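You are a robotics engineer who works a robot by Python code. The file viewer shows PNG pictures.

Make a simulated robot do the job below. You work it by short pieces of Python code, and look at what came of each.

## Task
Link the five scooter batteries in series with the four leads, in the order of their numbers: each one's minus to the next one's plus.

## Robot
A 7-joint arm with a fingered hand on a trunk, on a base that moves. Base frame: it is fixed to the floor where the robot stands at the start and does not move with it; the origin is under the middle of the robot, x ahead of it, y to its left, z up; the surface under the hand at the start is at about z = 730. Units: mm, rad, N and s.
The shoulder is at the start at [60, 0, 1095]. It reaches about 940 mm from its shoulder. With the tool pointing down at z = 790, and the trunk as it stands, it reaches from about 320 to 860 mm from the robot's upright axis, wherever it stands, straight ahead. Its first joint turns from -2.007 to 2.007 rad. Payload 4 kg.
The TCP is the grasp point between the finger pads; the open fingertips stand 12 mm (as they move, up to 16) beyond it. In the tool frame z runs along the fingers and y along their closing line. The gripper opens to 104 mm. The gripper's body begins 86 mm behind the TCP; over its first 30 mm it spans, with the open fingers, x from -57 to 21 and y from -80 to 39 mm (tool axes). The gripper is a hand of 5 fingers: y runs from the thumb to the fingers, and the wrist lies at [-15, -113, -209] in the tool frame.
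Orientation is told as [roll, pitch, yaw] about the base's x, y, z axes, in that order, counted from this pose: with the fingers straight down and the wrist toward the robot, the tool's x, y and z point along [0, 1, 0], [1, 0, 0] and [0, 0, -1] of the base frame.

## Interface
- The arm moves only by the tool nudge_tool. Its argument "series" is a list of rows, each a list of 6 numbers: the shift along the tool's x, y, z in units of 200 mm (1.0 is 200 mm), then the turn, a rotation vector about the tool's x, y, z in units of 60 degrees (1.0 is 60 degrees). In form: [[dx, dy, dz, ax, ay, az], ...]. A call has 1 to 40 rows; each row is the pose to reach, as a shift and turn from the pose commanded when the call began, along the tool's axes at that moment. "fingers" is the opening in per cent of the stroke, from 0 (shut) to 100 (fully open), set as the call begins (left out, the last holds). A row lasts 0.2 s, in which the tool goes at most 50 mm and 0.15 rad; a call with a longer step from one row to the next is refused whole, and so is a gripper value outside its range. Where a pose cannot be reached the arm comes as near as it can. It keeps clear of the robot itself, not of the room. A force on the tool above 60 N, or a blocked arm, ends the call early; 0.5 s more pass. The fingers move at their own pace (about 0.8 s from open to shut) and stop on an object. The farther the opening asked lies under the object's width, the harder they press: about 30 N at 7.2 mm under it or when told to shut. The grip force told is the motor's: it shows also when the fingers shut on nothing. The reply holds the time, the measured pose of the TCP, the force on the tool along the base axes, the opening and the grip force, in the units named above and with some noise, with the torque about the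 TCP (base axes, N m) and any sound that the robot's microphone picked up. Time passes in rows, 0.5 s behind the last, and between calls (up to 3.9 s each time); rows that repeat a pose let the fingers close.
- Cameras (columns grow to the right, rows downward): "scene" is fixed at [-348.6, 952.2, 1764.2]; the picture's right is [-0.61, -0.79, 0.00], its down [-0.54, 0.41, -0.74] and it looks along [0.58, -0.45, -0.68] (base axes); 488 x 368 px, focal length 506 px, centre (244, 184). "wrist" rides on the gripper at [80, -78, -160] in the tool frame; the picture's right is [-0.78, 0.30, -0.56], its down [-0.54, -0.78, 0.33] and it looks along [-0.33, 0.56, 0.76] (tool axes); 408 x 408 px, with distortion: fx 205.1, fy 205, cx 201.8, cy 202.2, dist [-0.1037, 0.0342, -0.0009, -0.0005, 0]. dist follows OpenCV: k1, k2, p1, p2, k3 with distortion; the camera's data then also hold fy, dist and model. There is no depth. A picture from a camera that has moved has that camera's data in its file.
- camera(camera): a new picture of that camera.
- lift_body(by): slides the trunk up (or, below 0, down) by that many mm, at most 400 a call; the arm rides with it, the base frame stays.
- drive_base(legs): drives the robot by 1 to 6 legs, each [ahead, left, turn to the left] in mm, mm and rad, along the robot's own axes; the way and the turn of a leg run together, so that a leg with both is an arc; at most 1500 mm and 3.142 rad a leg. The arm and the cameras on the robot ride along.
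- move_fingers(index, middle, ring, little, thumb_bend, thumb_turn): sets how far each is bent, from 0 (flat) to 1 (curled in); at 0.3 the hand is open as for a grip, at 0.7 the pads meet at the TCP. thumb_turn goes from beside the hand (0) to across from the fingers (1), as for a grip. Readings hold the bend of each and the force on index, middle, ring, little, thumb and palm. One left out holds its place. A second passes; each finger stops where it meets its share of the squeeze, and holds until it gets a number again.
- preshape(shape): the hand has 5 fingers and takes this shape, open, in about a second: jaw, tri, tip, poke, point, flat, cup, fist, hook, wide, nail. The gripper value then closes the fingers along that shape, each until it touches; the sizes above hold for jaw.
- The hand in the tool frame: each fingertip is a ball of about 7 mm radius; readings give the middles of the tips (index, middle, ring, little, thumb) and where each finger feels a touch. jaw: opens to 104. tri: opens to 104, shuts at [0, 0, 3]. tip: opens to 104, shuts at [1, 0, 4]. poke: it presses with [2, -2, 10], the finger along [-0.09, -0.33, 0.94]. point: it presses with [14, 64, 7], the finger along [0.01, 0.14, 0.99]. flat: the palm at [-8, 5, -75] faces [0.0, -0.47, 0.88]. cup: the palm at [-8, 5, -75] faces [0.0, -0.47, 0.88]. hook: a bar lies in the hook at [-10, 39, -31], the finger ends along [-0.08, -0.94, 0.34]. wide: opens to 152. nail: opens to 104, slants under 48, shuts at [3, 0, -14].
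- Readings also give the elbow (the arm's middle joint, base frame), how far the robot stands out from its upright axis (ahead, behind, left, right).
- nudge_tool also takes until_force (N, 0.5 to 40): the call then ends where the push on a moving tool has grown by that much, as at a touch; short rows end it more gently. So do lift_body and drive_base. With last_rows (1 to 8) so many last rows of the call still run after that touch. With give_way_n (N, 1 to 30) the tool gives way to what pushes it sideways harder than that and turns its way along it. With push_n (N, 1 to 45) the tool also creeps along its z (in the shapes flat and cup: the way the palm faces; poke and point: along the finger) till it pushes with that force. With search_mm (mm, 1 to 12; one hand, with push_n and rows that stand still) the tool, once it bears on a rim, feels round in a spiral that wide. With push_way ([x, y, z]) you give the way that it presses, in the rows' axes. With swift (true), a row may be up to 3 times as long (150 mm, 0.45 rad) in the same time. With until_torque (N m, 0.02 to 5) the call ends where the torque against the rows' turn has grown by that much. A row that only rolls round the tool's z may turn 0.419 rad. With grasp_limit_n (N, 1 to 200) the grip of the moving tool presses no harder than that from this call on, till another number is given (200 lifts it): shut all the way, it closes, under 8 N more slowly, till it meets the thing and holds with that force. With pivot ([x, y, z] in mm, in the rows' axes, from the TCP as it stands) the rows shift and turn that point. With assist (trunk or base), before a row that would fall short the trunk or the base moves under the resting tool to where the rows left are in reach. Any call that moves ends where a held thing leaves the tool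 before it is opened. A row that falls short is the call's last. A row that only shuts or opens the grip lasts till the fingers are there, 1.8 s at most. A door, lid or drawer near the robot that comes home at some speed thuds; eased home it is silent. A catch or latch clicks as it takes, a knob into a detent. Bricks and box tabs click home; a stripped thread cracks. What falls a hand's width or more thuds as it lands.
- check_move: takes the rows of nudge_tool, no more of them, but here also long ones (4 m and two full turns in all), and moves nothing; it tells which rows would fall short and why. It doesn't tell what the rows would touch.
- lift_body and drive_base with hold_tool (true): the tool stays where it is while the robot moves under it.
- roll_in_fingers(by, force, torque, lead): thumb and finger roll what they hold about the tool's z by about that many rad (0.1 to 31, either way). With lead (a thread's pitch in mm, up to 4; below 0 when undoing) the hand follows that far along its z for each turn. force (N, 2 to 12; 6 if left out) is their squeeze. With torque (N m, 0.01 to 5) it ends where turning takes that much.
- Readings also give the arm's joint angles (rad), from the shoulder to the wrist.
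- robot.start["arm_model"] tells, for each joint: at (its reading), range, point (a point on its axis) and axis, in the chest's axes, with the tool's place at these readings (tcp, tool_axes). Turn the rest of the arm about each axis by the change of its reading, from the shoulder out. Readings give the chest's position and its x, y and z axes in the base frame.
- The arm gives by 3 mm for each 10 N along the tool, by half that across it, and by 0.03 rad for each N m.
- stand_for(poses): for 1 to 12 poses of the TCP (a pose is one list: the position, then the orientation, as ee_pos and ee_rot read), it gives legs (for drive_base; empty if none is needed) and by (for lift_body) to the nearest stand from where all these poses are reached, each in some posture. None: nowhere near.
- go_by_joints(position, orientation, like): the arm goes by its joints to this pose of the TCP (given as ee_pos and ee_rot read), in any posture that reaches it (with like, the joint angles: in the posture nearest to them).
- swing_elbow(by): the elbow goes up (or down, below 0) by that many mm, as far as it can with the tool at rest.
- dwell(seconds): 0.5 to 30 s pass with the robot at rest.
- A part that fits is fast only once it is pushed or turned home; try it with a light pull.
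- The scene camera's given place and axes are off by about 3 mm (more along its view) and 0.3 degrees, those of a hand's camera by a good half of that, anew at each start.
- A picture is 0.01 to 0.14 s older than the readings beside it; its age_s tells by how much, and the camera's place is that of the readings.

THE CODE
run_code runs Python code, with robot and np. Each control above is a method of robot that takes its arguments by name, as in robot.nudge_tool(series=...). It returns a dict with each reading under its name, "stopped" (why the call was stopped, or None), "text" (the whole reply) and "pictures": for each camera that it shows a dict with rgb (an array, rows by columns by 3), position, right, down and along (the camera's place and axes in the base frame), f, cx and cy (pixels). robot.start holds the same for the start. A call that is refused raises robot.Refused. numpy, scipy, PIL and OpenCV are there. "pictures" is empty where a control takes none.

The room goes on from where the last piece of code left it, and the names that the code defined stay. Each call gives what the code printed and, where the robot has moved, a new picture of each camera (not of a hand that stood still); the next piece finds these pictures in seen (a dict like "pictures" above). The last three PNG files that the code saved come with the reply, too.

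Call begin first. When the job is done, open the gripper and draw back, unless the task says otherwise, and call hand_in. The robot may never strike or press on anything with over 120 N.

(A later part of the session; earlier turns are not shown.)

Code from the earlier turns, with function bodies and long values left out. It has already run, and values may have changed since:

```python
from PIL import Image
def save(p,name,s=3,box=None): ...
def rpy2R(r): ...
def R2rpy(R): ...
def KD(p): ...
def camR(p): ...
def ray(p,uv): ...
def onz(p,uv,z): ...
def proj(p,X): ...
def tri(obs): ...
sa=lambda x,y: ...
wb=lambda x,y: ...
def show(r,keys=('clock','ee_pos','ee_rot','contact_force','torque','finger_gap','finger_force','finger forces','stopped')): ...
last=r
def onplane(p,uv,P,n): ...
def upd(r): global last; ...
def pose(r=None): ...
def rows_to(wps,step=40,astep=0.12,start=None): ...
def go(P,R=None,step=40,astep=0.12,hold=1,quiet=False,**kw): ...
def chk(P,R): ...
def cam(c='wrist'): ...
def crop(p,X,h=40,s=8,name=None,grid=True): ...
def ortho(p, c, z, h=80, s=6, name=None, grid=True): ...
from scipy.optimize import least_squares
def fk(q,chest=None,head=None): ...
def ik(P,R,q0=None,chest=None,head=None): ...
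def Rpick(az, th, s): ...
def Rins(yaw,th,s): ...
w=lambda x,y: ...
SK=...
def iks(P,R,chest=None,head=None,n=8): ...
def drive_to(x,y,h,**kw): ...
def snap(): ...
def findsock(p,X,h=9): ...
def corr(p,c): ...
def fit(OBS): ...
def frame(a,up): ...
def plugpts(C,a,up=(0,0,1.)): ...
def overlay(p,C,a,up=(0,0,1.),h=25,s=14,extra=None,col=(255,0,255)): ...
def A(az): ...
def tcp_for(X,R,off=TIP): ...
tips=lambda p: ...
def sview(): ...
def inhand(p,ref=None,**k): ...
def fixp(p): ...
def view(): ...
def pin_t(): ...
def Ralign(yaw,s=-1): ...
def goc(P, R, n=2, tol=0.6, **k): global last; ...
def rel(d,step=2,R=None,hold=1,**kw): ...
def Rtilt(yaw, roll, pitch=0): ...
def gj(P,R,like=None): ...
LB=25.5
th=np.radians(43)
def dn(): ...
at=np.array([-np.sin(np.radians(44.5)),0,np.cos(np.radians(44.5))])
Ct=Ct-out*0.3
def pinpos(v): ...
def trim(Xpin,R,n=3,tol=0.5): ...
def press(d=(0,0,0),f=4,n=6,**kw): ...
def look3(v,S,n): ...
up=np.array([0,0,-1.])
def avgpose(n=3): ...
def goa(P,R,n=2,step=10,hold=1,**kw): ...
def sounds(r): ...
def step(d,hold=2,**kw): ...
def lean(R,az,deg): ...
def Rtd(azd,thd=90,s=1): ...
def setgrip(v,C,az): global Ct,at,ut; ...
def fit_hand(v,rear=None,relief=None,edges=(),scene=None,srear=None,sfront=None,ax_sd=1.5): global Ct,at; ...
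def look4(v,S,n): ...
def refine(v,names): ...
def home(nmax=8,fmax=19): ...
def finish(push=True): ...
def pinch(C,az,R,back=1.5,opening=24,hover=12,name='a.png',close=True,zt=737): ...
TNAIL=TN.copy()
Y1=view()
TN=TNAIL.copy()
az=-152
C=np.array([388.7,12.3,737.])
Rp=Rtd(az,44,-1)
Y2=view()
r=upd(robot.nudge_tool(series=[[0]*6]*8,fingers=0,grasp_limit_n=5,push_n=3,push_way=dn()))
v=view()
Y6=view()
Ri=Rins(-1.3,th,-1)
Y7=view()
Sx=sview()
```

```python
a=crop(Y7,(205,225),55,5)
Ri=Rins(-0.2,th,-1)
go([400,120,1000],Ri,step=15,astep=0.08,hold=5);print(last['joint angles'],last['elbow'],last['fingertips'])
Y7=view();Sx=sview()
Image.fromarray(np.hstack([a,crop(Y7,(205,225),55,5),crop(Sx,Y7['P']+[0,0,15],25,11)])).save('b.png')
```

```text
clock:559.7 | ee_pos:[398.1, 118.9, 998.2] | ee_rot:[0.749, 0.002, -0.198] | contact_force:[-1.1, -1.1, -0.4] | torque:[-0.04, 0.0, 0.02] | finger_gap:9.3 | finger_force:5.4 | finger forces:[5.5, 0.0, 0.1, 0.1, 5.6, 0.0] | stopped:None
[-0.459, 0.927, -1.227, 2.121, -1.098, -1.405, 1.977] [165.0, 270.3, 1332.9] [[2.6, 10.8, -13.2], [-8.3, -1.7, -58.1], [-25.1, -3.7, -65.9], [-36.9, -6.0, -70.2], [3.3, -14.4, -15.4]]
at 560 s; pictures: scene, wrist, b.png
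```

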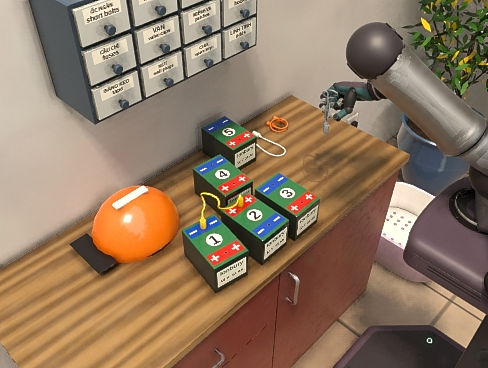

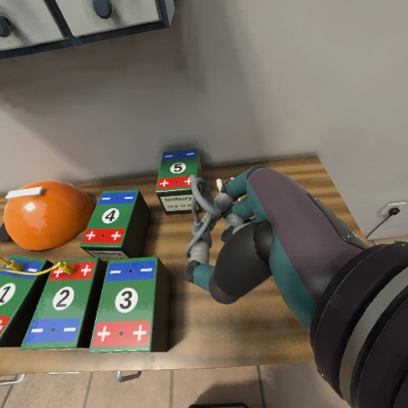

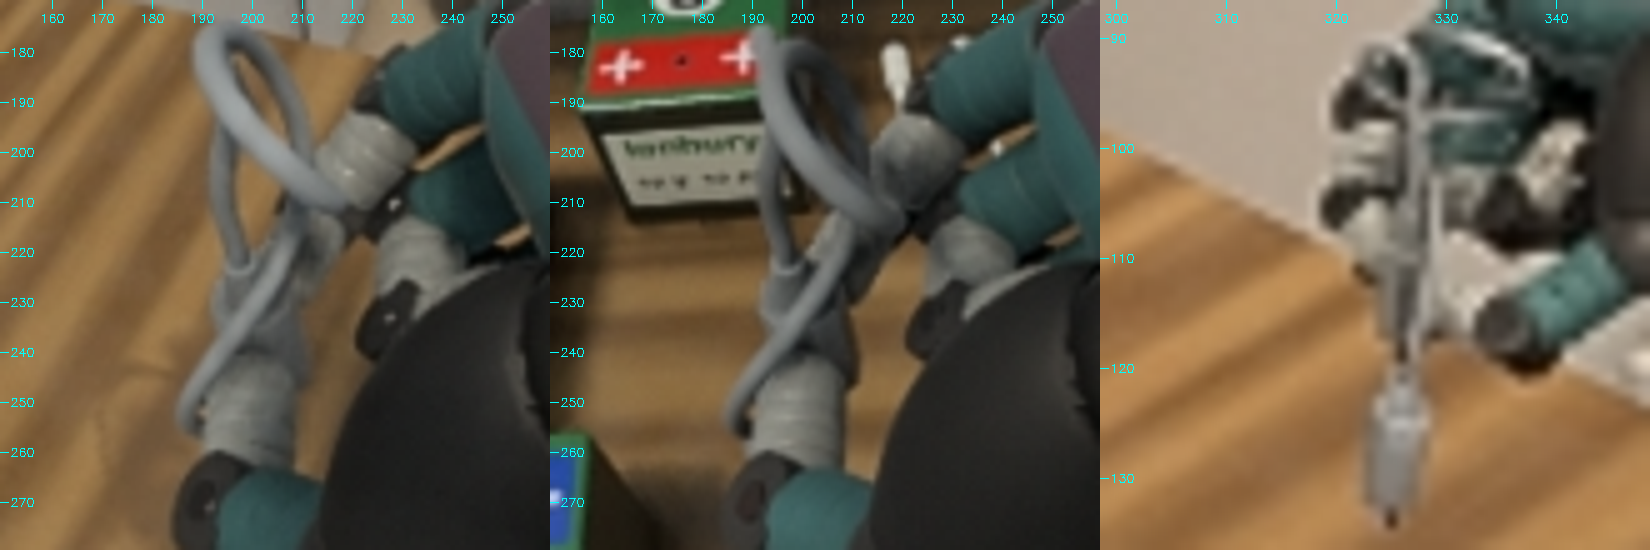

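```python
X,e=tri([(Y7,(189.5,256)),(Sx,(326,120.7))]);print(X,e,X-(Y7['P']+Y7['R']@Ct))
Image.fromarray(np.vstack([np.hstack([inhand(Y7,h=20,s=14),inhand(Sx,Y7,h=14,s=20)]),np.hstack([crop(Y7,Y7['P']+Y7['R']@Ct,20,14),crop(Sx,Y7['P']+Y7['R']@Ct,14,20)])])).save('a.png')
```

```text
[381.65 126.52 996.05] [0.3, 0.3] [-15.08  11.86 -11.81]
at 560 s; pictures: a.png
```

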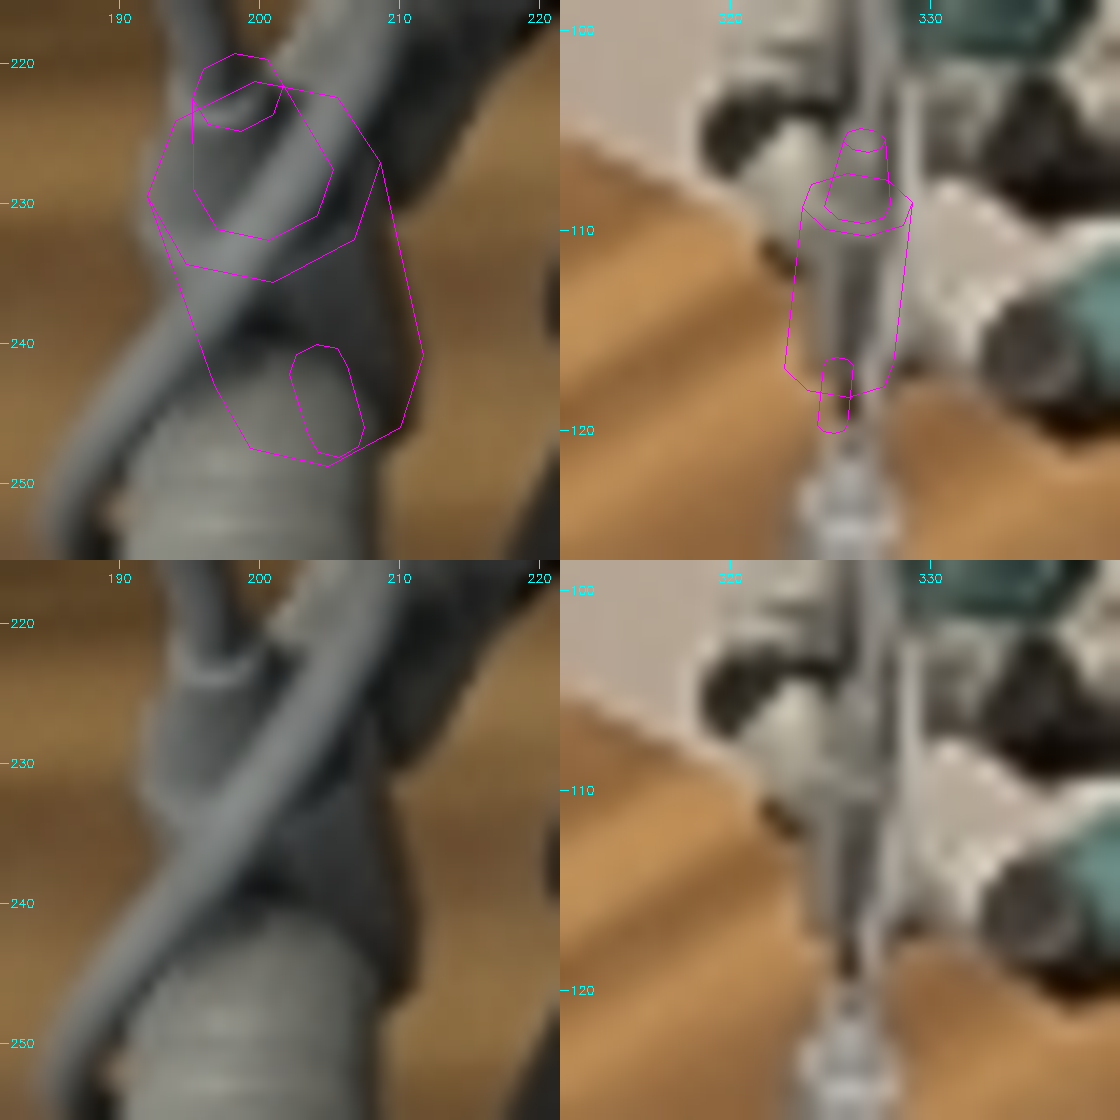

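```python
fit_hand(Y7,rear=(199.3,228),relief=(196.8,221.8),edges=[(211.3,243),(191.7,229.5)])
Ri=Ralign(np.radians(35)); u2=(SK['2-']-SK['2+']);u2/=np.linalg.norm(u2)
go([330,220,990],Ri,step=15,astep=0.08,quiet=True,hold=0);print(last['joint angles'],last['elbow'])
go(SK['2-']+u2*35+[0,0,90]-Ri@pin_t(),Ri,step=12,hold=4);print(last['joint angles'],last['elbow'])
Y7=view();Sx=sview()
Image.fromarray(np.hstack([inhand(Y7,h=40,s=7),inhand(Sx,Y7,h=35,s=8)])).save('a.png')
```

```text
fit [0.13 0.21 0.91 0.01 0.  ] res [ 0.08  0.21  0.46  0.35  0.02  0.2   0.37  1.01 -0.84 -0.21 -1.33] Ct [  3.13  -0.89 -10.51] theta 44.07366787515655 ay 0.012294054807498392 pin [-12.35  -0.61   5.47]
[-0.456, 0.937, -1.084, 1.927, -1.48, -1.719, 1.66] [168.9, 269.7, 1326.5]
clock:567.6 | ee_pos:[266.7, 375.4, 930.0] | ee_rot:[0.769, 0.011, 0.61] | contact_force:[-0.4, -1.0, -0.8] | torque:[0.02, -0.01, 0.0] | finger_gap:9.3 | finger_force:5.5 | finger forces:[5.6, 0.0, 0.0, 0.0, 5.5, 0.1] | stopped:None
[-0.833, 0.934, -0.901, 2.131, -1.152, -1.426, 1.642] [91.2, 344.3, 1329.5]
at 568 s; pictures: scene, wrist, a.png
```

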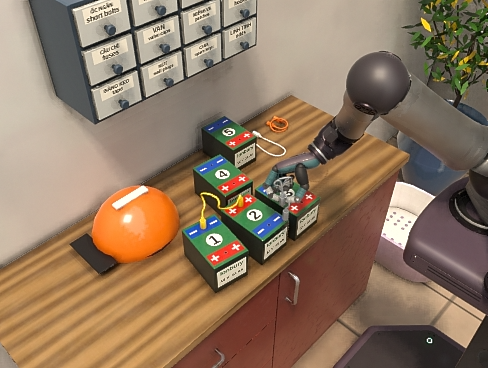

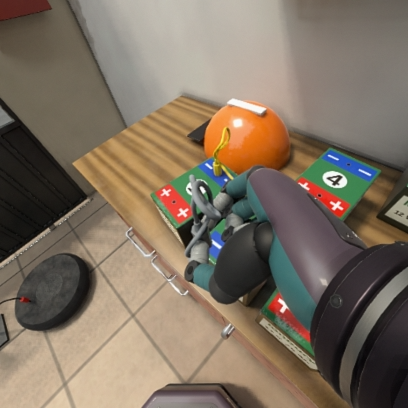

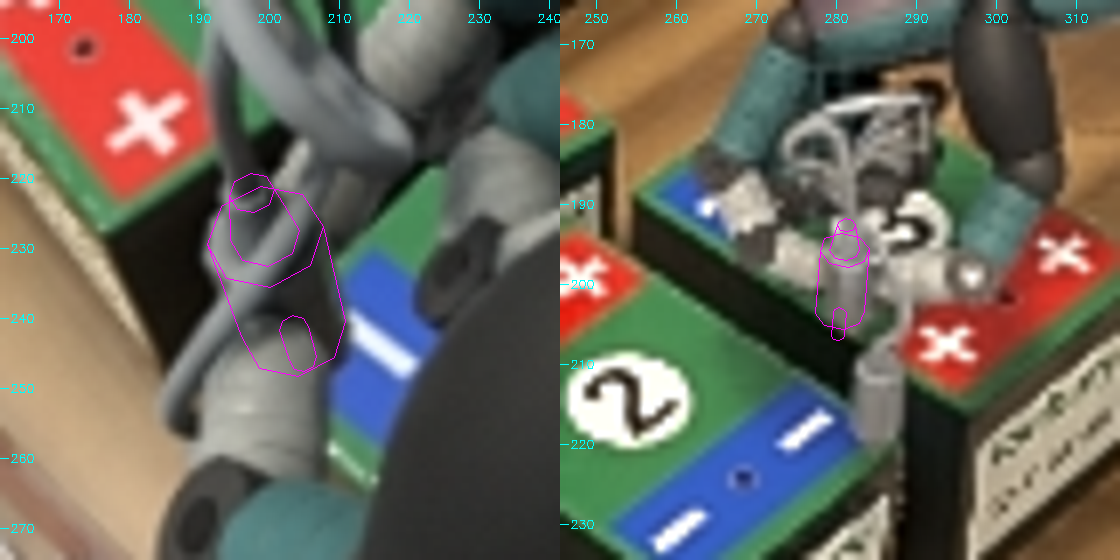

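```python
go(SK['2-']+u2*30+[0,0,9]-Ri@pin_t(),Ri,step=10,hold=3,until_force=3)
Sx=sview();a=crop(Sx,SK['2-']+[0,0,20],35,8)
goa(SK['2-']+[0,0,7]-Ri@pin_t(),Ri,step=4,hold=3);print(last['joint angles'],last['elbow'])
Y7=view();Sx=sview()
Image.fromarray(np.hstack([a,crop(Sx,SK['2-']+[0,0,20],35,8)])).save('b.png')
look4(Y7,Sx,'2-')
for n in ['1+','4+','4-','3+','3-','5+']: print(n,proj(Y7,SK[n]),findsock(Y7,SK[n])[0]-SK[n])
```

```text
clock:572.8 | ee_pos:[272.8, 374.0, 848.8] | ee_rot:[0.769, 0.011, 0.61] | contact_force:[-0.4, 0.0, 0.1] | torque:[-0.03, 0.05, -0.02] | finger_gap:9.3 | finger_force:4.9 | finger forces:[5.6, 0.0, 0.0, 0.0, 5.4, 0.0] | stopped:None
clock:576.2 | ee_pos:[301.5, 378.8, 848.6] | ee_rot:[0.774, 0.017, 0.612] | contact_force:[1.0, 0.0, -0.2] | torque:[-0.02, 0.03, 0.01] | finger_gap:9.3 | finger_force:5.0 | finger forces:[5.6, 0.1, 0.0, 0.0, 5.6, 0.1] | stopped:None
[-0.709, 1.182, -0.766, 1.948, -1.016, -1.449, 1.587] [145.4, 355.6, 1255.7]
1+ [[139.82 182.17]] [2.15 1.28 0.  ]
4+ [[326.76 170.3 ]] [1.79 1.11 0.  ]
4- [[362.51 133.68]] [1.43 0.87 0.  ]
3+ [[315.16 349.2 ]] [ 5.62 -5.42  0.  ]
3- [[366.5  252.81]] [0.84 6.01 0.  ]
code12:10: RuntimeWarning: invalid value encountered in scalar divide
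  i,j=(wv*ii).sum()/wv.sum(),(wv*jj).sum()/wv.sum()
Traceback (most recent call last):
  File "code87", line 8, in <module>
    for n in ['1+','4+','4-','3+','3-','5+']: print(n,proj(Y7,SK[n]),findsock(Y7,SK[n])[0]-SK[n])
                                                                     ~~~~~~~~^^^^^^^^^^
  File "code12", line 12, in findsock
    a=a.astype('u1'); cv2.circle(a,(int(j),int(i)),1,(0,255,0),-1)
                                    ~~~^^^
ValueError: cannot convert float NaN to integer
at 576 s; pictures: scene, wrist, b.png, a.png
```

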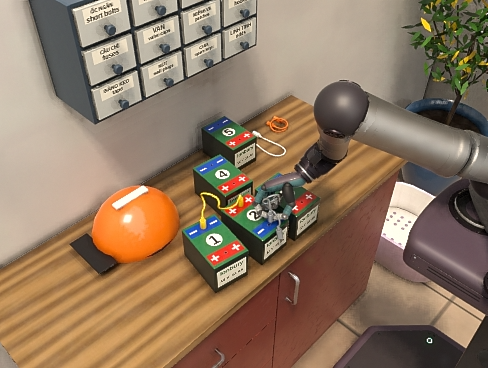

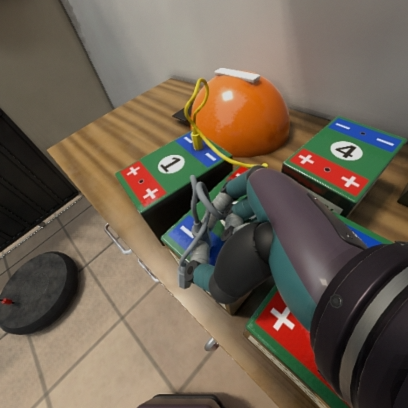

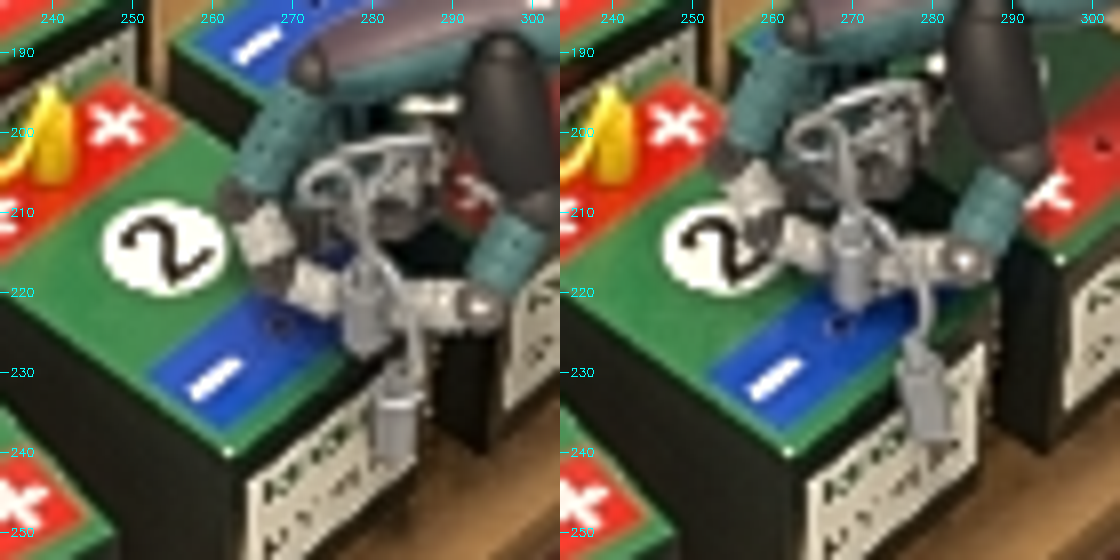

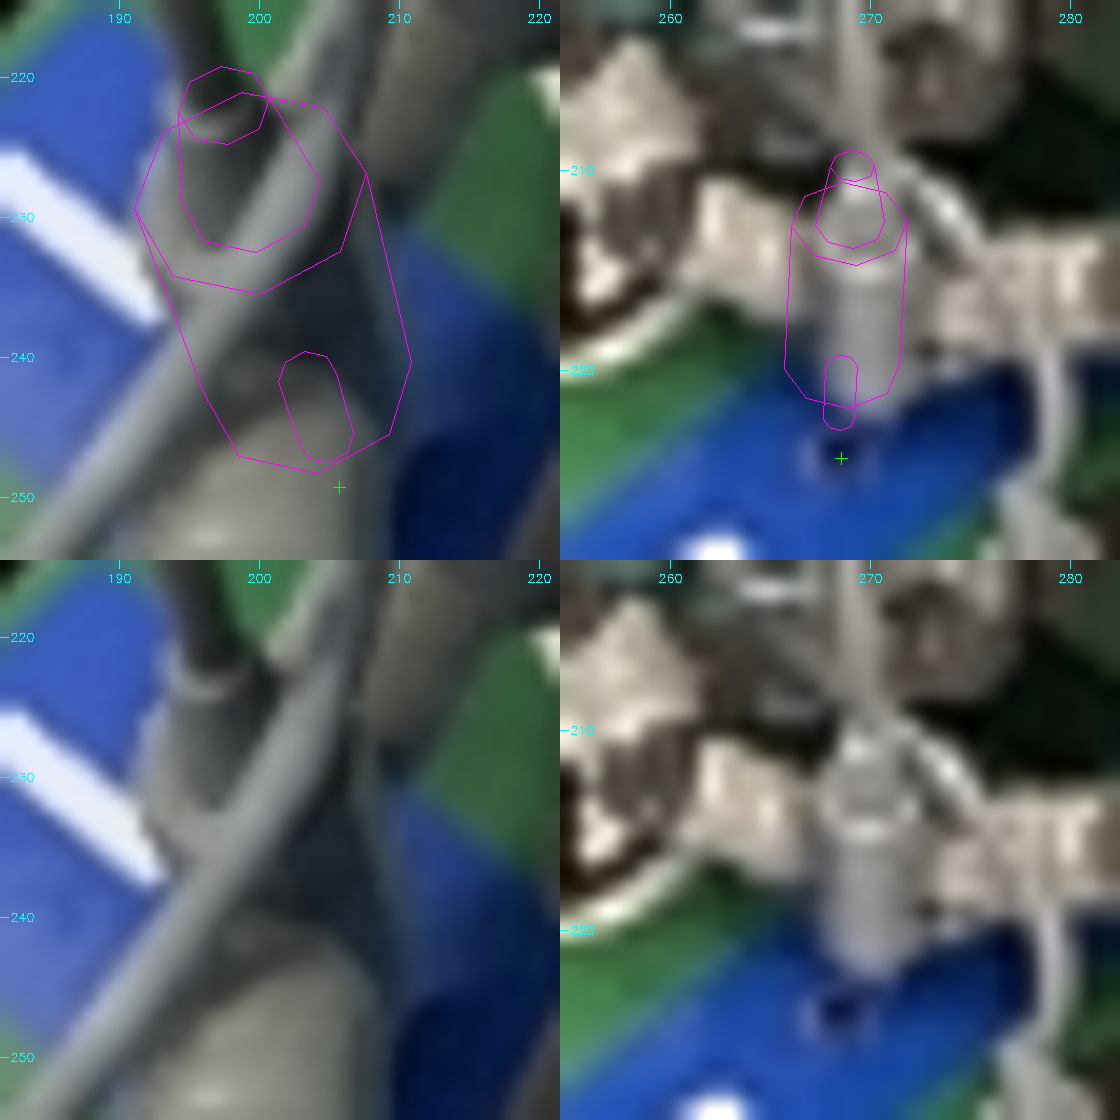

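```python
def refine(v,names,verbose=True):
    ob=[]
    for n in names:
        try: Y,uv,_=findsock(v,SK[n])
        except Exception: continue
        if np.linalg.norm(Y-SK[n])<4.5: ob.append((n,uv))
    s=least_squares(lambda c:np.r_[np.concatenate([(proj(corr(v,c),SK[n])[0]-uv)/.35 for n,uv in ob]),c[:3]/1.2,c[3:]/3],np.zeros(6),loss='soft_l1')
    q=fixp(corr(v,s.x))
    if verbose: print('refine',[n for n,_ in ob],q['P']-v['P'],'res',round(np.abs(s.fun[:-6]).max()*.35,2))
    return q
vis=['1+','4+','4-']
Yr=refine(Y7,vis)
fit_hand(Yr,rear=(199.0,228.3),relief=(196.6,222),edges=[(211,243),(191.5,229.5)],scene=Sx,srear=(269.6,213.2),sfront=(270,222.8))
print('need',SK['2-']-pinpos(Yr),'axis',Yr['R']@at*57.3)
look4(Yr,Sx,'2-')
```

```text
refine ['1+', '4+', '4-'] [-1.75 -1.19  0.1 ] res 0.15
fit [ 0.51 -0.25  0.17 -0.01 -0.01] res [ 0.34 -0.25  0.08 -0.43 -0.07  0.42  0.38  0.92 -0.94 -0.22 -1.55  0.38 -0.26 -1.04  0.03] Ct [  2.89  -1.14 -10.03] theta 44.48518213251115 ay -0.0027031368898779756 pin [-12.7   -1.2    5.85]
need [ 1.87  1.1  -6.85] axis [ -0.73  -0.71 -57.29]
at 576 s; pictures: a.png
```

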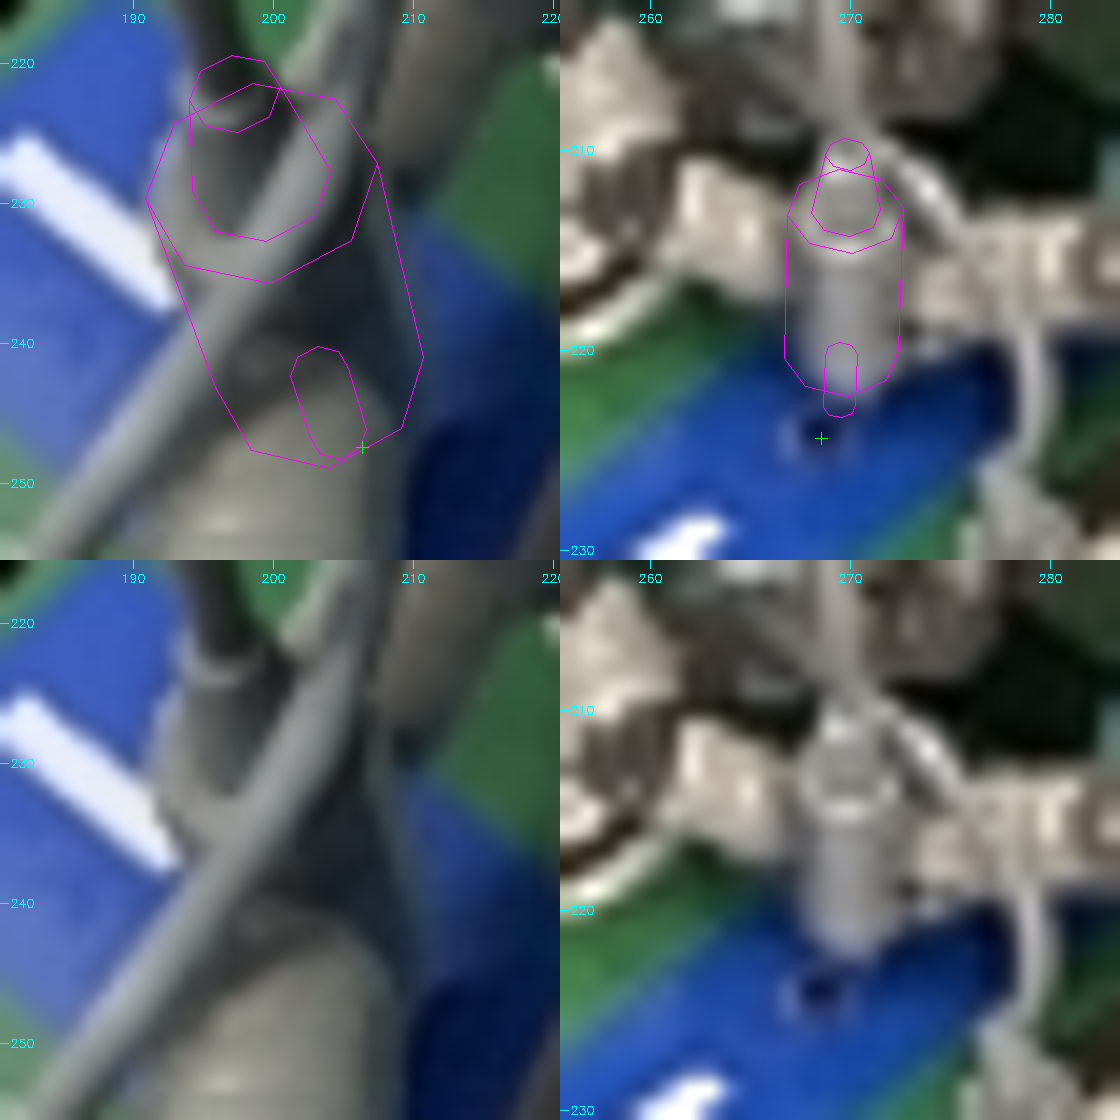

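```python
def descend(n,vis,bias=(0,0)):
    b=np.r_[bias,0]
    Yr=refine(view(),vis);e=SK[n]+b-pinpos(Yr);print('need',e)
    step([e[0],e[1],e[2]+3.5],hold=3)
    for i in range(2):
        Yr=refine(view(),vis);e=SK[n]+b-pinpos(Yr);print('need',e)
        if np.linalg.norm(e[:2])<0.8: break
        step([e[0]*.8,e[1]*.8,0],hold=3)
    r=rel([0,0,e[2]-6],0.7,until_force=2)
    Yr=refine(view(),vis);print('pin at touch',pinpos(Yr)-SK[n])
    if r['stopped'] and 'left' in r['stopped']: return
    r=press((0,0,0),4,8)
    Yr=refine(view(),vis);Sx=sview();print('pin',pinpos(Yr)-SK[n]);look3(Yr,Sx,n)
descend('2-',vis,(0.4,0.4))
```

```text
refine ['1+', '4+', '4-'] [-1.76 -1.2   0.12] res 0.15
need [ 2.28  1.5  -6.87]
[303.3, 379.6, 844.7] [0.01, -0.09, -0.36] 5.3 9.3 [] None
refine ['1+', '4+', '4-'] [-0.7  -0.61 -0.12] res 0.17
need [ 0.01  0.65 -4.2 ]
clock:579.6 | ee_pos:[303.5, 381.5, 838.9] | ee_rot:[0.774, 0.017, 0.612] | contact_force:[0.1, 0.6, -1.4] | torque:[0.02, -0.02, -0.02] | finger_gap:9.4 | finger_force:5.9 | finger forces:[7.1, 0.0, 0.0, 0.0, 6.6, 0.1] | stopped:stopped in row 10: the force on the tool changed by as much as was asked; the commanded pose now lies on the row's line, as far along as the tool got
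refine ['1+', '4+', '4-'] [-0.8  -1.4  -0.91] res 0.16
pin at touch [ 0.78  1.1  -2.17]
clock:581.5 | ee_pos:[303.5, 379.9, 837.9] | ee_rot:[0.776, 0.012, 0.611] | contact_force:[1.4, 1.2, 4.1] | torque:[-0.02, 0.01, 0.01] | finger_gap:8.5 | finger_force:12.0 | finger forces:[12.8, 0.0, 0.1, 0.1, 11.4, 0.0] | stopped:None
mean [1.03, 1.43, 2.66] []
refine ['1+', '4+', '4-'] [-0.37 -1.42 -0.06] res 0.15
pin [ 0.88  0.76 -3.23]
at 581 s; pictures: scene, wrist, a.png
```

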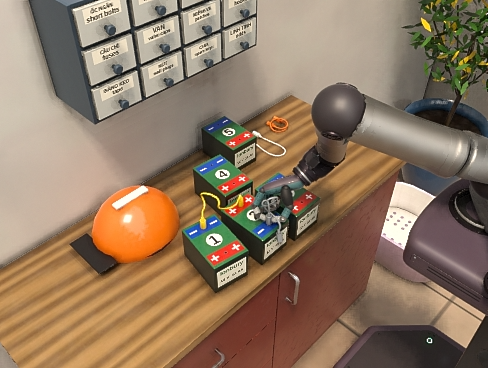

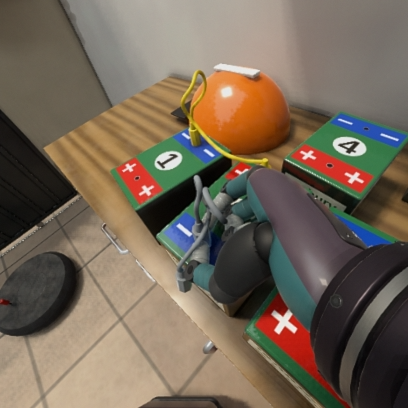

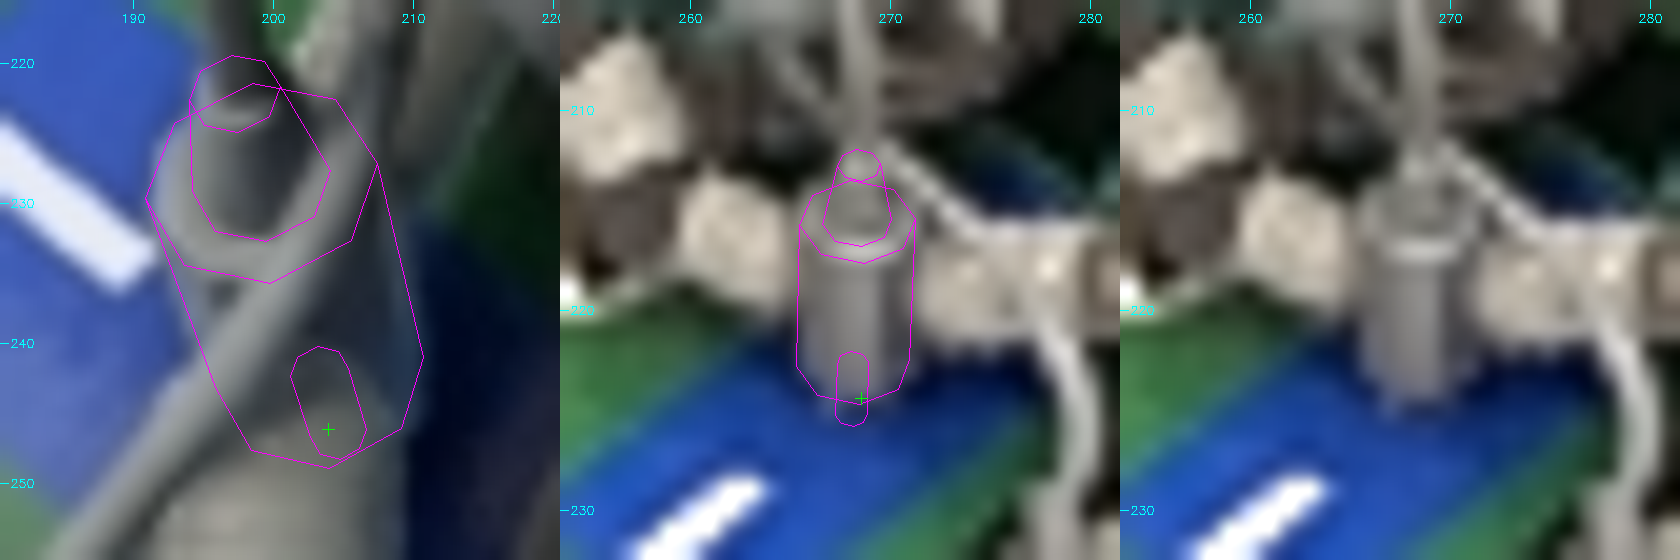

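```python
r=press((0.4,0.5,0),7,6,grasp_limit_n=16)
r=home()
Yr=refine(view(),vis);Sx=sview();print('pin',pinpos(Yr)-SK['2-'])
Image.fromarray(np.hstack([inhand(Yr,h=20,s=14,extra=[SK['2-']]),overlay(Sx,SK['2-']+[0,0,LB/2],up,(1,0,0),h=28,s=10)])).save('a.png')
```

```text
clock:582.9 | ee_pos:[304.7, 382.1, 834.2] | ee_rot:[0.776, 0.012, 0.611] | contact_force:[-0.1, 0.5, 6.1] | torque:[-0.02, 0.02, 0.03] | finger_gap:8.5 | finger_force:16.3 | finger forces:[16.5, 0.0, 0.0, 0.1, 16.2, 0.0] | stopped:None
mean [0.17, 0.22, 5.69] []
[304.9, 381.8, 833.9] [0.25, 0.98, 6.85] 16.0 8.6 [] None
    [16.4, 0.1, 0.0, 0.1, 16.2, 0.1]
[305.0, 381.8, 833.4] [-0.31, 0.02, 10.95] 15.8 9.2 [] None
    [16.7, 0.0, 0.0, 1.6, 18.4, 0.1]
[305.0, 381.7, 833.0] [-0.18, -0.38, 12.26] 16.0 9.3 [] None
    [17.2, 0.0, 0.0, 2.4, 18.3, 0.0]
[304.2, 382.0, 833.4] [-0.25, 0.03, 15.52] 15.6 9.1 [] None
    [17.1, 0.0, 0.1, 3.9, 18.6, 0.1]
[306.1, 381.6, 831.9] [-0.42, 0.24, 17.63] 16.5 9.2 [] None
    [16.9, 0.1, 0.0, 6.1, 18.9, 0.0]
[306.2, 381.5, 831.4] [-1.23, 0.15, 20.34] 16.1 9.1 [] None
    [17.0, 0.1, 0.0, 7.8, 19.3, 0.0]
refine ['1+', '4+', '4-'] [-0.46 -1.3  -0.76] res 0.09
pin [ 2.59  0.67 -8.4 ]
at 587 s; pictures: scene, wrist, a.png
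```

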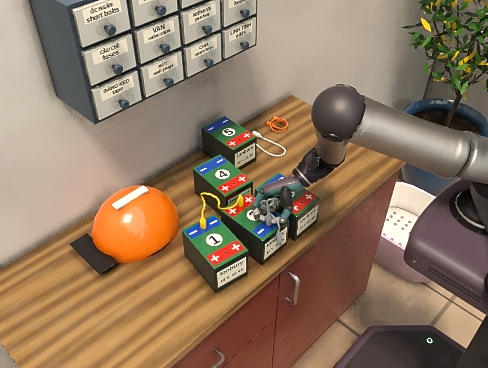

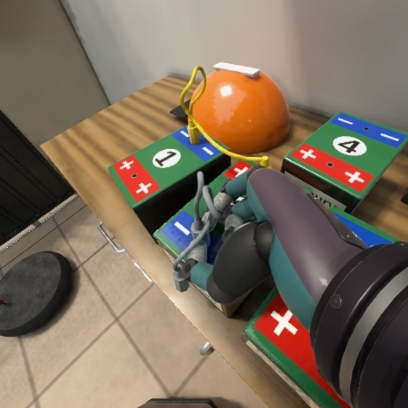

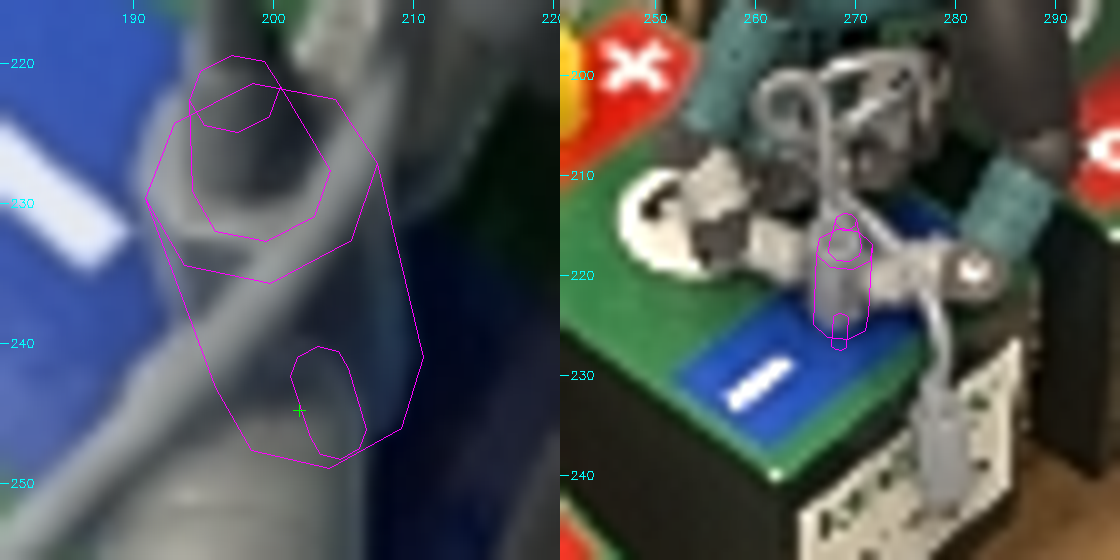

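```python
r=step([0,0,5.5])
def roll_about_pinch(deg):
    P,R=pose(); ft=np.array(last['fingertips']); pv=(ft[0]+ft[4])/2
    ax=R[:,1].copy(); ax[2]=0; ax/=np.linalg.norm(ax); rv=R.T@ax*np.radians(deg)/(np.pi/3)
    n=int(np.ceil(abs(deg)/3)); rows=[[0,0,0]+[float(t) for t in rv*(i+1)/n] for i in range(n)]
    r=upd(robot.nudge_tool(series=rows+[rows[-1]]*2,pivot=[float(t) for t in pv]));show(r); return r
r=roll_about_pinch(-9)
r=home(nmax=9,fmax=17)
Yr=refine(view(),vis);Sx=sview();print('pin',pinpos(Yr)-SK['2-'])
Image.fromarray(np.hstack([crop(Yr,(200,232),20,14),overlay(Sx,SK['2-']+[0,0,LB/2],up,(1,0,0),h=28,s=10)])).save('a.png')
```

```text
[306.1, 381.7, 831.9] [-0.59, -2.17, 9.17] 15.9 9.0 [] None
clock:589.0 | ee_pos:[305.0, 379.8, 830.4] | ee_rot:[0.622, 0.012, 0.608] | contact_force:[0.9, 1.6, 6.9] | torque:[0.05, 0.0, -0.03] | finger_gap:9.0 | finger_force:15.6 | finger forces:[17.3, 0.1, 0.1, 0.1, 16.3, 0.0] | stopped:None
[305.1, 379.8, 830.2] [0.19, 2.29, 9.45] 15.6 8.9 [] None
    [18.0, 0.1, 0.1, 0.1, 18.1, 0.1]
[305.8, 381.0, 831.1] [-1.93, 0.64, 12.33] 15.8 9.1 [] None
    [17.9, 0.0, 0.0, 0.0, 20.8, 0.0]
[306.1, 380.2, 828.6] [-2.15, -1.22, 13.04] 15.5 9.5 [] None
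    [17.8, 0.0, 0.0, 0.0, 21.4, 0.0]
[306.1, 380.2, 828.4] [-1.81, -1.52, 15.16] 15.5 9.4 [] None
    [18.9, 0.0, 0.0, 0.1, 22.6, 0.1]
[306.1, 378.4, 826.1] [-0.41, -0.29, 10.28] 16.1 9.3 [] None
    [17.8, 0.1, 0.0, 0.1, 18.0, 0.1]
[305.7, 379.3, 825.1] [1.39, 0.29, 10.71] 16.5 9.3 ['heard: snap'] None
    [18.1, 0.0, 0.0, 0.0, 17.7, 0.0]
refine ['1+', '4+', '4-'] [-0.26 -0.78 -0.84] res 0.11
pin [  3.04  -2.43 -13.52]
at 594 s; pictures: scene, wrist, a.png
```

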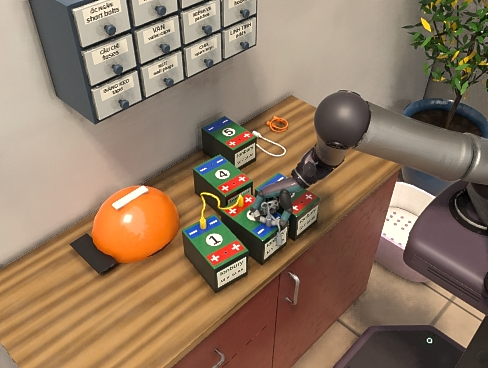

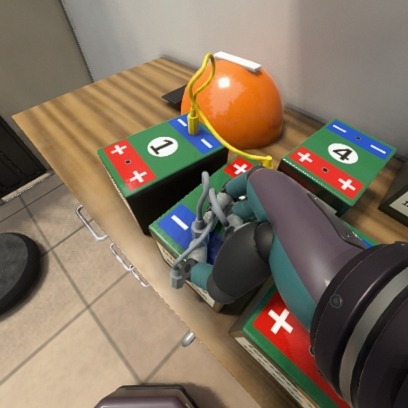

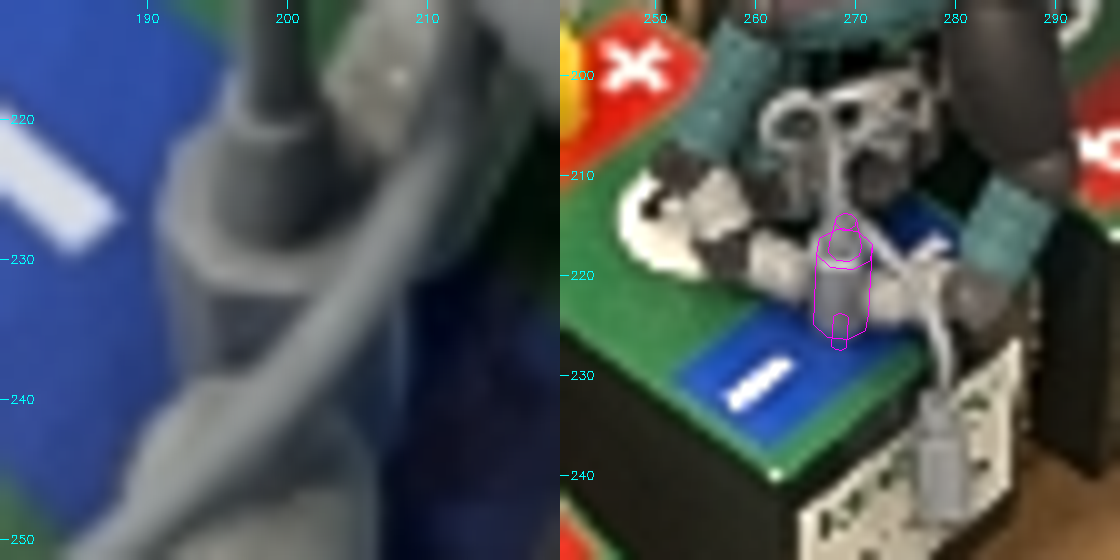

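```python
finish()
def retreat(dist=40,rise=6):
    R=pose()[1]; h=-R[:,2].copy(); h[2]=0; h/=np.linalg.norm(h)
    rel([0,0,3],3); rel(h*dist+[0,0,rise],6); rel(h*20+[0,0,70],12)
retreat()
Y1=view();Sx=sview()
Image.fromarray(np.hstack([crop(Y1,SK['2-']+[-15,0,10],45,6),crop(Sx,SK['2-']+[-15,0,10],27,10)])).save('a.png')
```

```text
[304.4, 379.6, 824.3] [1.42, 0.28, 10.78] 16.2 9.3 [] None
[304.4, 379.7, 824.6] [1.29, -0.8, 3.82] 16.2 8.9 [] None
[305.4, 380.3, 825.0] [2.0, -1.96, 0.27] 16.2 8.7 [] None
[305.2, 380.4, 825.1] [2.35, -1.29, -0.52] 15.8 8.7 [] None
[305.6, 380.5, 824.8] [3.09, -1.46, -2.48] 16.1 8.5 [] None
[305.5, 380.5, 824.8] [2.77, -1.83, 0.9] 16.1 8.5 [] None
clock:599.4 | ee_pos:[304.0, 380.6, 827.1] | ee_rot:[0.616, 0.017, 0.607] | contact_force:[0.5, -0.5, 0.2] | torque:[-0.01, -0.04, -0.01] | finger_gap:33.1 | finger_force:0.1 | finger forces:[0.1, 0.1, 0.0, 0.7, 0.0, 0.0] | stopped:None
[]
clock:600.0 | ee_pos:[305.0, 380.8, 826.1] | ee_rot:[0.616, 0.016, 0.609] | contact_force:[-0.2, 0.7, 0.3] | torque:[0.01, -0.01, 0.02] | finger_gap:32.8 | finger_force:0.0 | finger forces:[0.1, 0.1, 0.1, 0.0, 0.0, 0.0] | stopped:None
clock:601.9 | ee_pos:[327.0, 347.7, 833.2] | ee_rot:[0.616, 0.016, 0.609] | contact_force:[-0.4, -0.4, 0.2] | torque:[-0.02, -0.04, -0.01] | finger_gap:32.8 | finger_force:0.0 | finger forces:[0.1, 0.1, 0.0, 0.0, 0.0, 0.0] | stopped:None
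clock:603.9 | ee_pos:[339.0, 331.1, 903.1] | ee_rot:[0.615, 0.016, 0.606] | contact_force:[0.6, -0.3, -0.2] | torque:[0.0, 0.01, 0.0] | finger_gap:32.8 | finger_force:0.0 | finger forces:[0.1, 0.0, 0.0, 0.0, 0.0, 0.1] | stopped:None
at 604 s; pictures: scene, wrist, a.png
```

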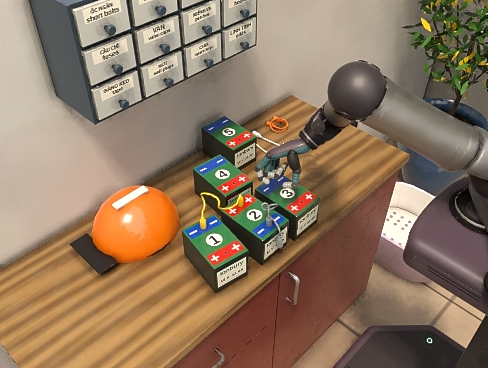

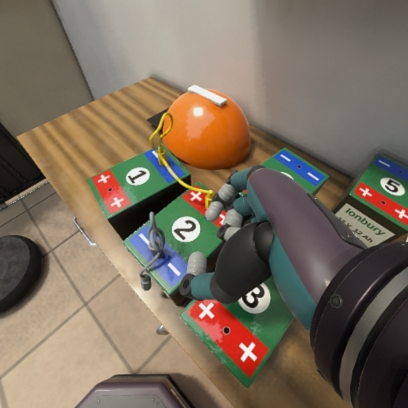

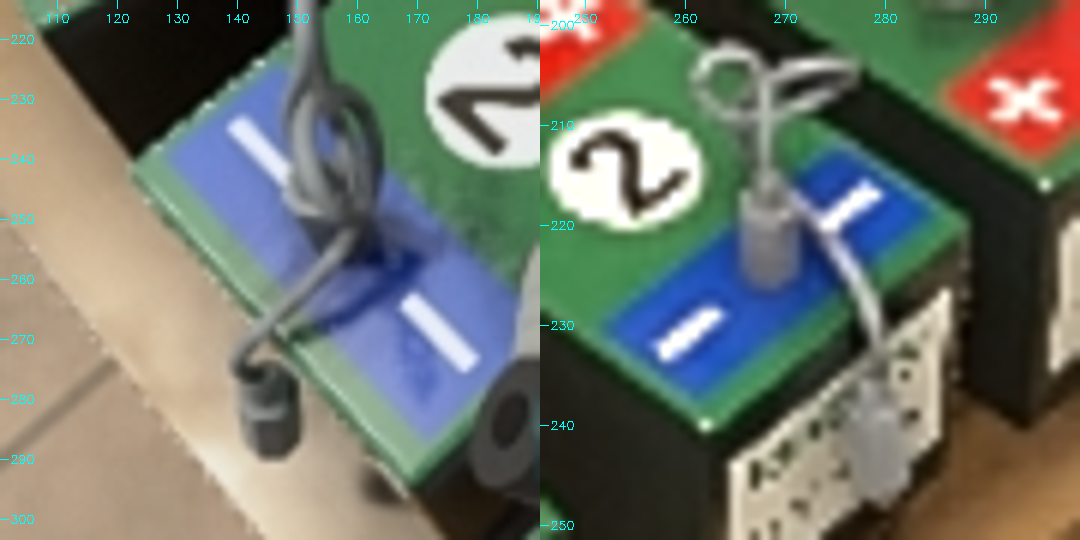

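```python
Yr=refine(Y1,['1+','3+','4-','5+'])
Xr,e=tri([(Yr,(144.8,278.8)),(Sx,(278.8,237))]);print(Xr,e)
Xf,e=tri([(Yr,(146,286)),(Sx,(280,245.5))]);print(Xf,e, (Xr-SK['2-'])@u2,(Xf-SK['2-'])@u2)
Cb=(Xr+Xf)/2
for base in [(-200,420),(-260,380)]:
    ch=np.array([*base,1110.]);print(base)
    for nm,P,R in [('pick',Cb,Rins(np.radians(-80),np.radians(38),-1)),('ins',SK['3+']+[0,0,15],Rins(np.radians(-60),np.radians(38),-1))]:
        for q in iks(tcp_for(P,R,TN),R,ch,0.147,3): print(nm,q,fk(q,ch,0.147)[2][3],fk(q,ch,0.147)[2][5])
```

```text
refine ['1+', '3+', '4-', '5+'] [-1.35 -0.91 -1.16] res 0.34
[271.71 365.42 802.41] [0.4, 0.4]
[265.84 364.9  774.89] [0.1, 0.1] 33.07082636744676 38.95752191074922
(-200, 420)
pick [ 0.11  1.07  0.06  2.21  0.74 -1.02  0.98] [ 165.49  439.77 1277.89] [117.58 453.81 931.52]
pick [ 0.67  1.24  0.57  2.21  0.63 -1.37  0.54] [ 145.46  263.18 1223.67] [117.59 453.81 931.52]
pick [ 0.54  1.17  0.45  2.21  0.67 -1.28  0.65] [ 156.7   305.27 1245.95] [117.57 453.81 931.51]
ins [ 0.76  0.89  0.16  2.12 -0.06 -0.74  0.77] [  81.56  271.23 1329.41] [142.89 285.3  985.16]
ins [-0.6   2.48 -1.61  2.12 -0.14 -1.35 -2.95] [ 16.97 575.12 834.82] [142.87 285.27 985.16]
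ins [ 0.96  0.94  0.37  2.12  0.03 -0.74  0.52] [  51.82  222.77 1317.23] [142.89 285.29 985.17]
(-260, 380)
pick [-0.02  1.06  0.04  2.02  0.95 -0.88  0.83] [ 100.16  437.71 1280.67] [117.58 453.81 931.52]
pick [-0.24  1.08 -0.19  2.02 -2.18  0.72 -2.16] [  84.12  503.8  1276.28] [117.58 453.79 931.54]
pick [-0.51  1.16 -0.47  2.02  0.91 -0.51  1.25] [  52.48  584.81 1249.43] [117.57 453.8  931.52]
ins [ 0.57  0.92  0.15  1.99  0.16 -0.66  0.72] [  52.01  274.44 1322.94] [142.88 285.3  985.16]
ins [-0.24  1.16 -0.78  1.99 -0.29 -0.72  1.89] [  95.76  508.49 1250.53] [142.87 285.28 985.15]
ins [ 0.95  1.04  0.59  1.99 -2.81  0.75 -2.94] [   7.97  170.83 1287.13] [142.94 285.31 985.23]
at 604 s; pictures: none, as the robot has not moved
```

```python
go([350,280,990],rpy2R([0.4,0,0.4]),quiet=True)
gj([350,170,1020],rpy2R([0,0,0.147]),[0,0.5,0,2.1,0,0,0])
drive_to(-240,400,0.147)
Rb=Rins(np.radians(-81),np.radians(30),-1)
gj(tcp_for(Cb+u2*70+[0,0,140],Rb,TN),Rb,[0,0.9,0,2.1,0.7,-0.7,0.8])
go(tcp_for(Cb+u2*40+[0,0,15],Rb,TN),Rb,step=12,hold=3,fingers=28);print(last['joint angles'],last['elbow'])
Y2=view();Sx=sview()
ab=(Xf-Xr)/np.linalg.norm(Xf-Xr)
Image.fromarray(np.hstack([overlay(Y2,Cb,ab,u2,h=28,s=10,extra=tips(Y2)),overlay(Sx,Cb,ab,u2,h=20,s=14)])).save('a.png')
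```

```text
ik [ 0.14  0.14  0.09  2.18  0.11  0.17 -0.16] 0.009253932808021588
clock:608.2 | ee_pos:[349.6, 170.1, 1019.5] | ee_rot:[0.0, -0.001, 0.151] | contact_force:[-0.2, -0.5, 0.4] | torque:[-0.02, 0.02, 0.0] | finger_gap:32.8 | finger_force:0.0 | finger forces:[0.0, 0.0, 0.1, 0.0, 0.0, 0.0] | stopped:None
[0.199, 0.14, 0.15, 2.185, 0.086, 0.173, -0.138] [-16.9, 106.6, 1468.0]
[-236.2, 396.5, 0.146]
clock:610.7 | ee_pos:[234.4, 466.5, 1019.9] | ee_rot:[0.0, -0.001, 0.145] | contact_force:[0.4, 1.1, 0.1] | torque:[0.0, 0.02, -0.01] | finger_gap:32.8 | finger_force:0.1 | finger forces:[0.0, 0.1, 0.1, 0.1, 0.0, 0.0] | stopped:None
ik [-0.05  0.51 -0.04  2.39  1.23 -0.68  0.45] 0.00999458765505628
clock:612.9 | ee_pos:[204.9, 354.1, 915.6] | ee_rot:[0.528, 0.0, -1.413] | contact_force:[-0.5, -0.1, -0.4] | torque:[0.01, 0.03, 0.01] | finger_gap:33.0 | finger_force:0.1 | finger forces:[0.1, 0.0, 0.0, 0.0, 0.1, 0.0] | stopped:None
[-0.047, 0.501, -0.035, 2.4, 1.215, -0.684, 0.464] [-15.1, 440.2, 1428.9]
clock:615.7 | ee_pos:[232.0, 361.8, 788.9] | ee_rot:[0.522, 0.006, -1.412] | contact_force:[0.6, -0.5, 0.3] | torque:[-0.02, 0.01, 0.02] | finger_gap:30.1 | finger_force:0.0 | finger forces:[0.0, 0.0, 0.0, 0.0, 0.1, 0.0] | stopped:None
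[-0.014, 0.986, 0.003, 2.183, 0.967, -0.82, 0.796] [108.9, 454.0, 1313.8]
at 616 s; pictures: scene, wrist, a.png
```

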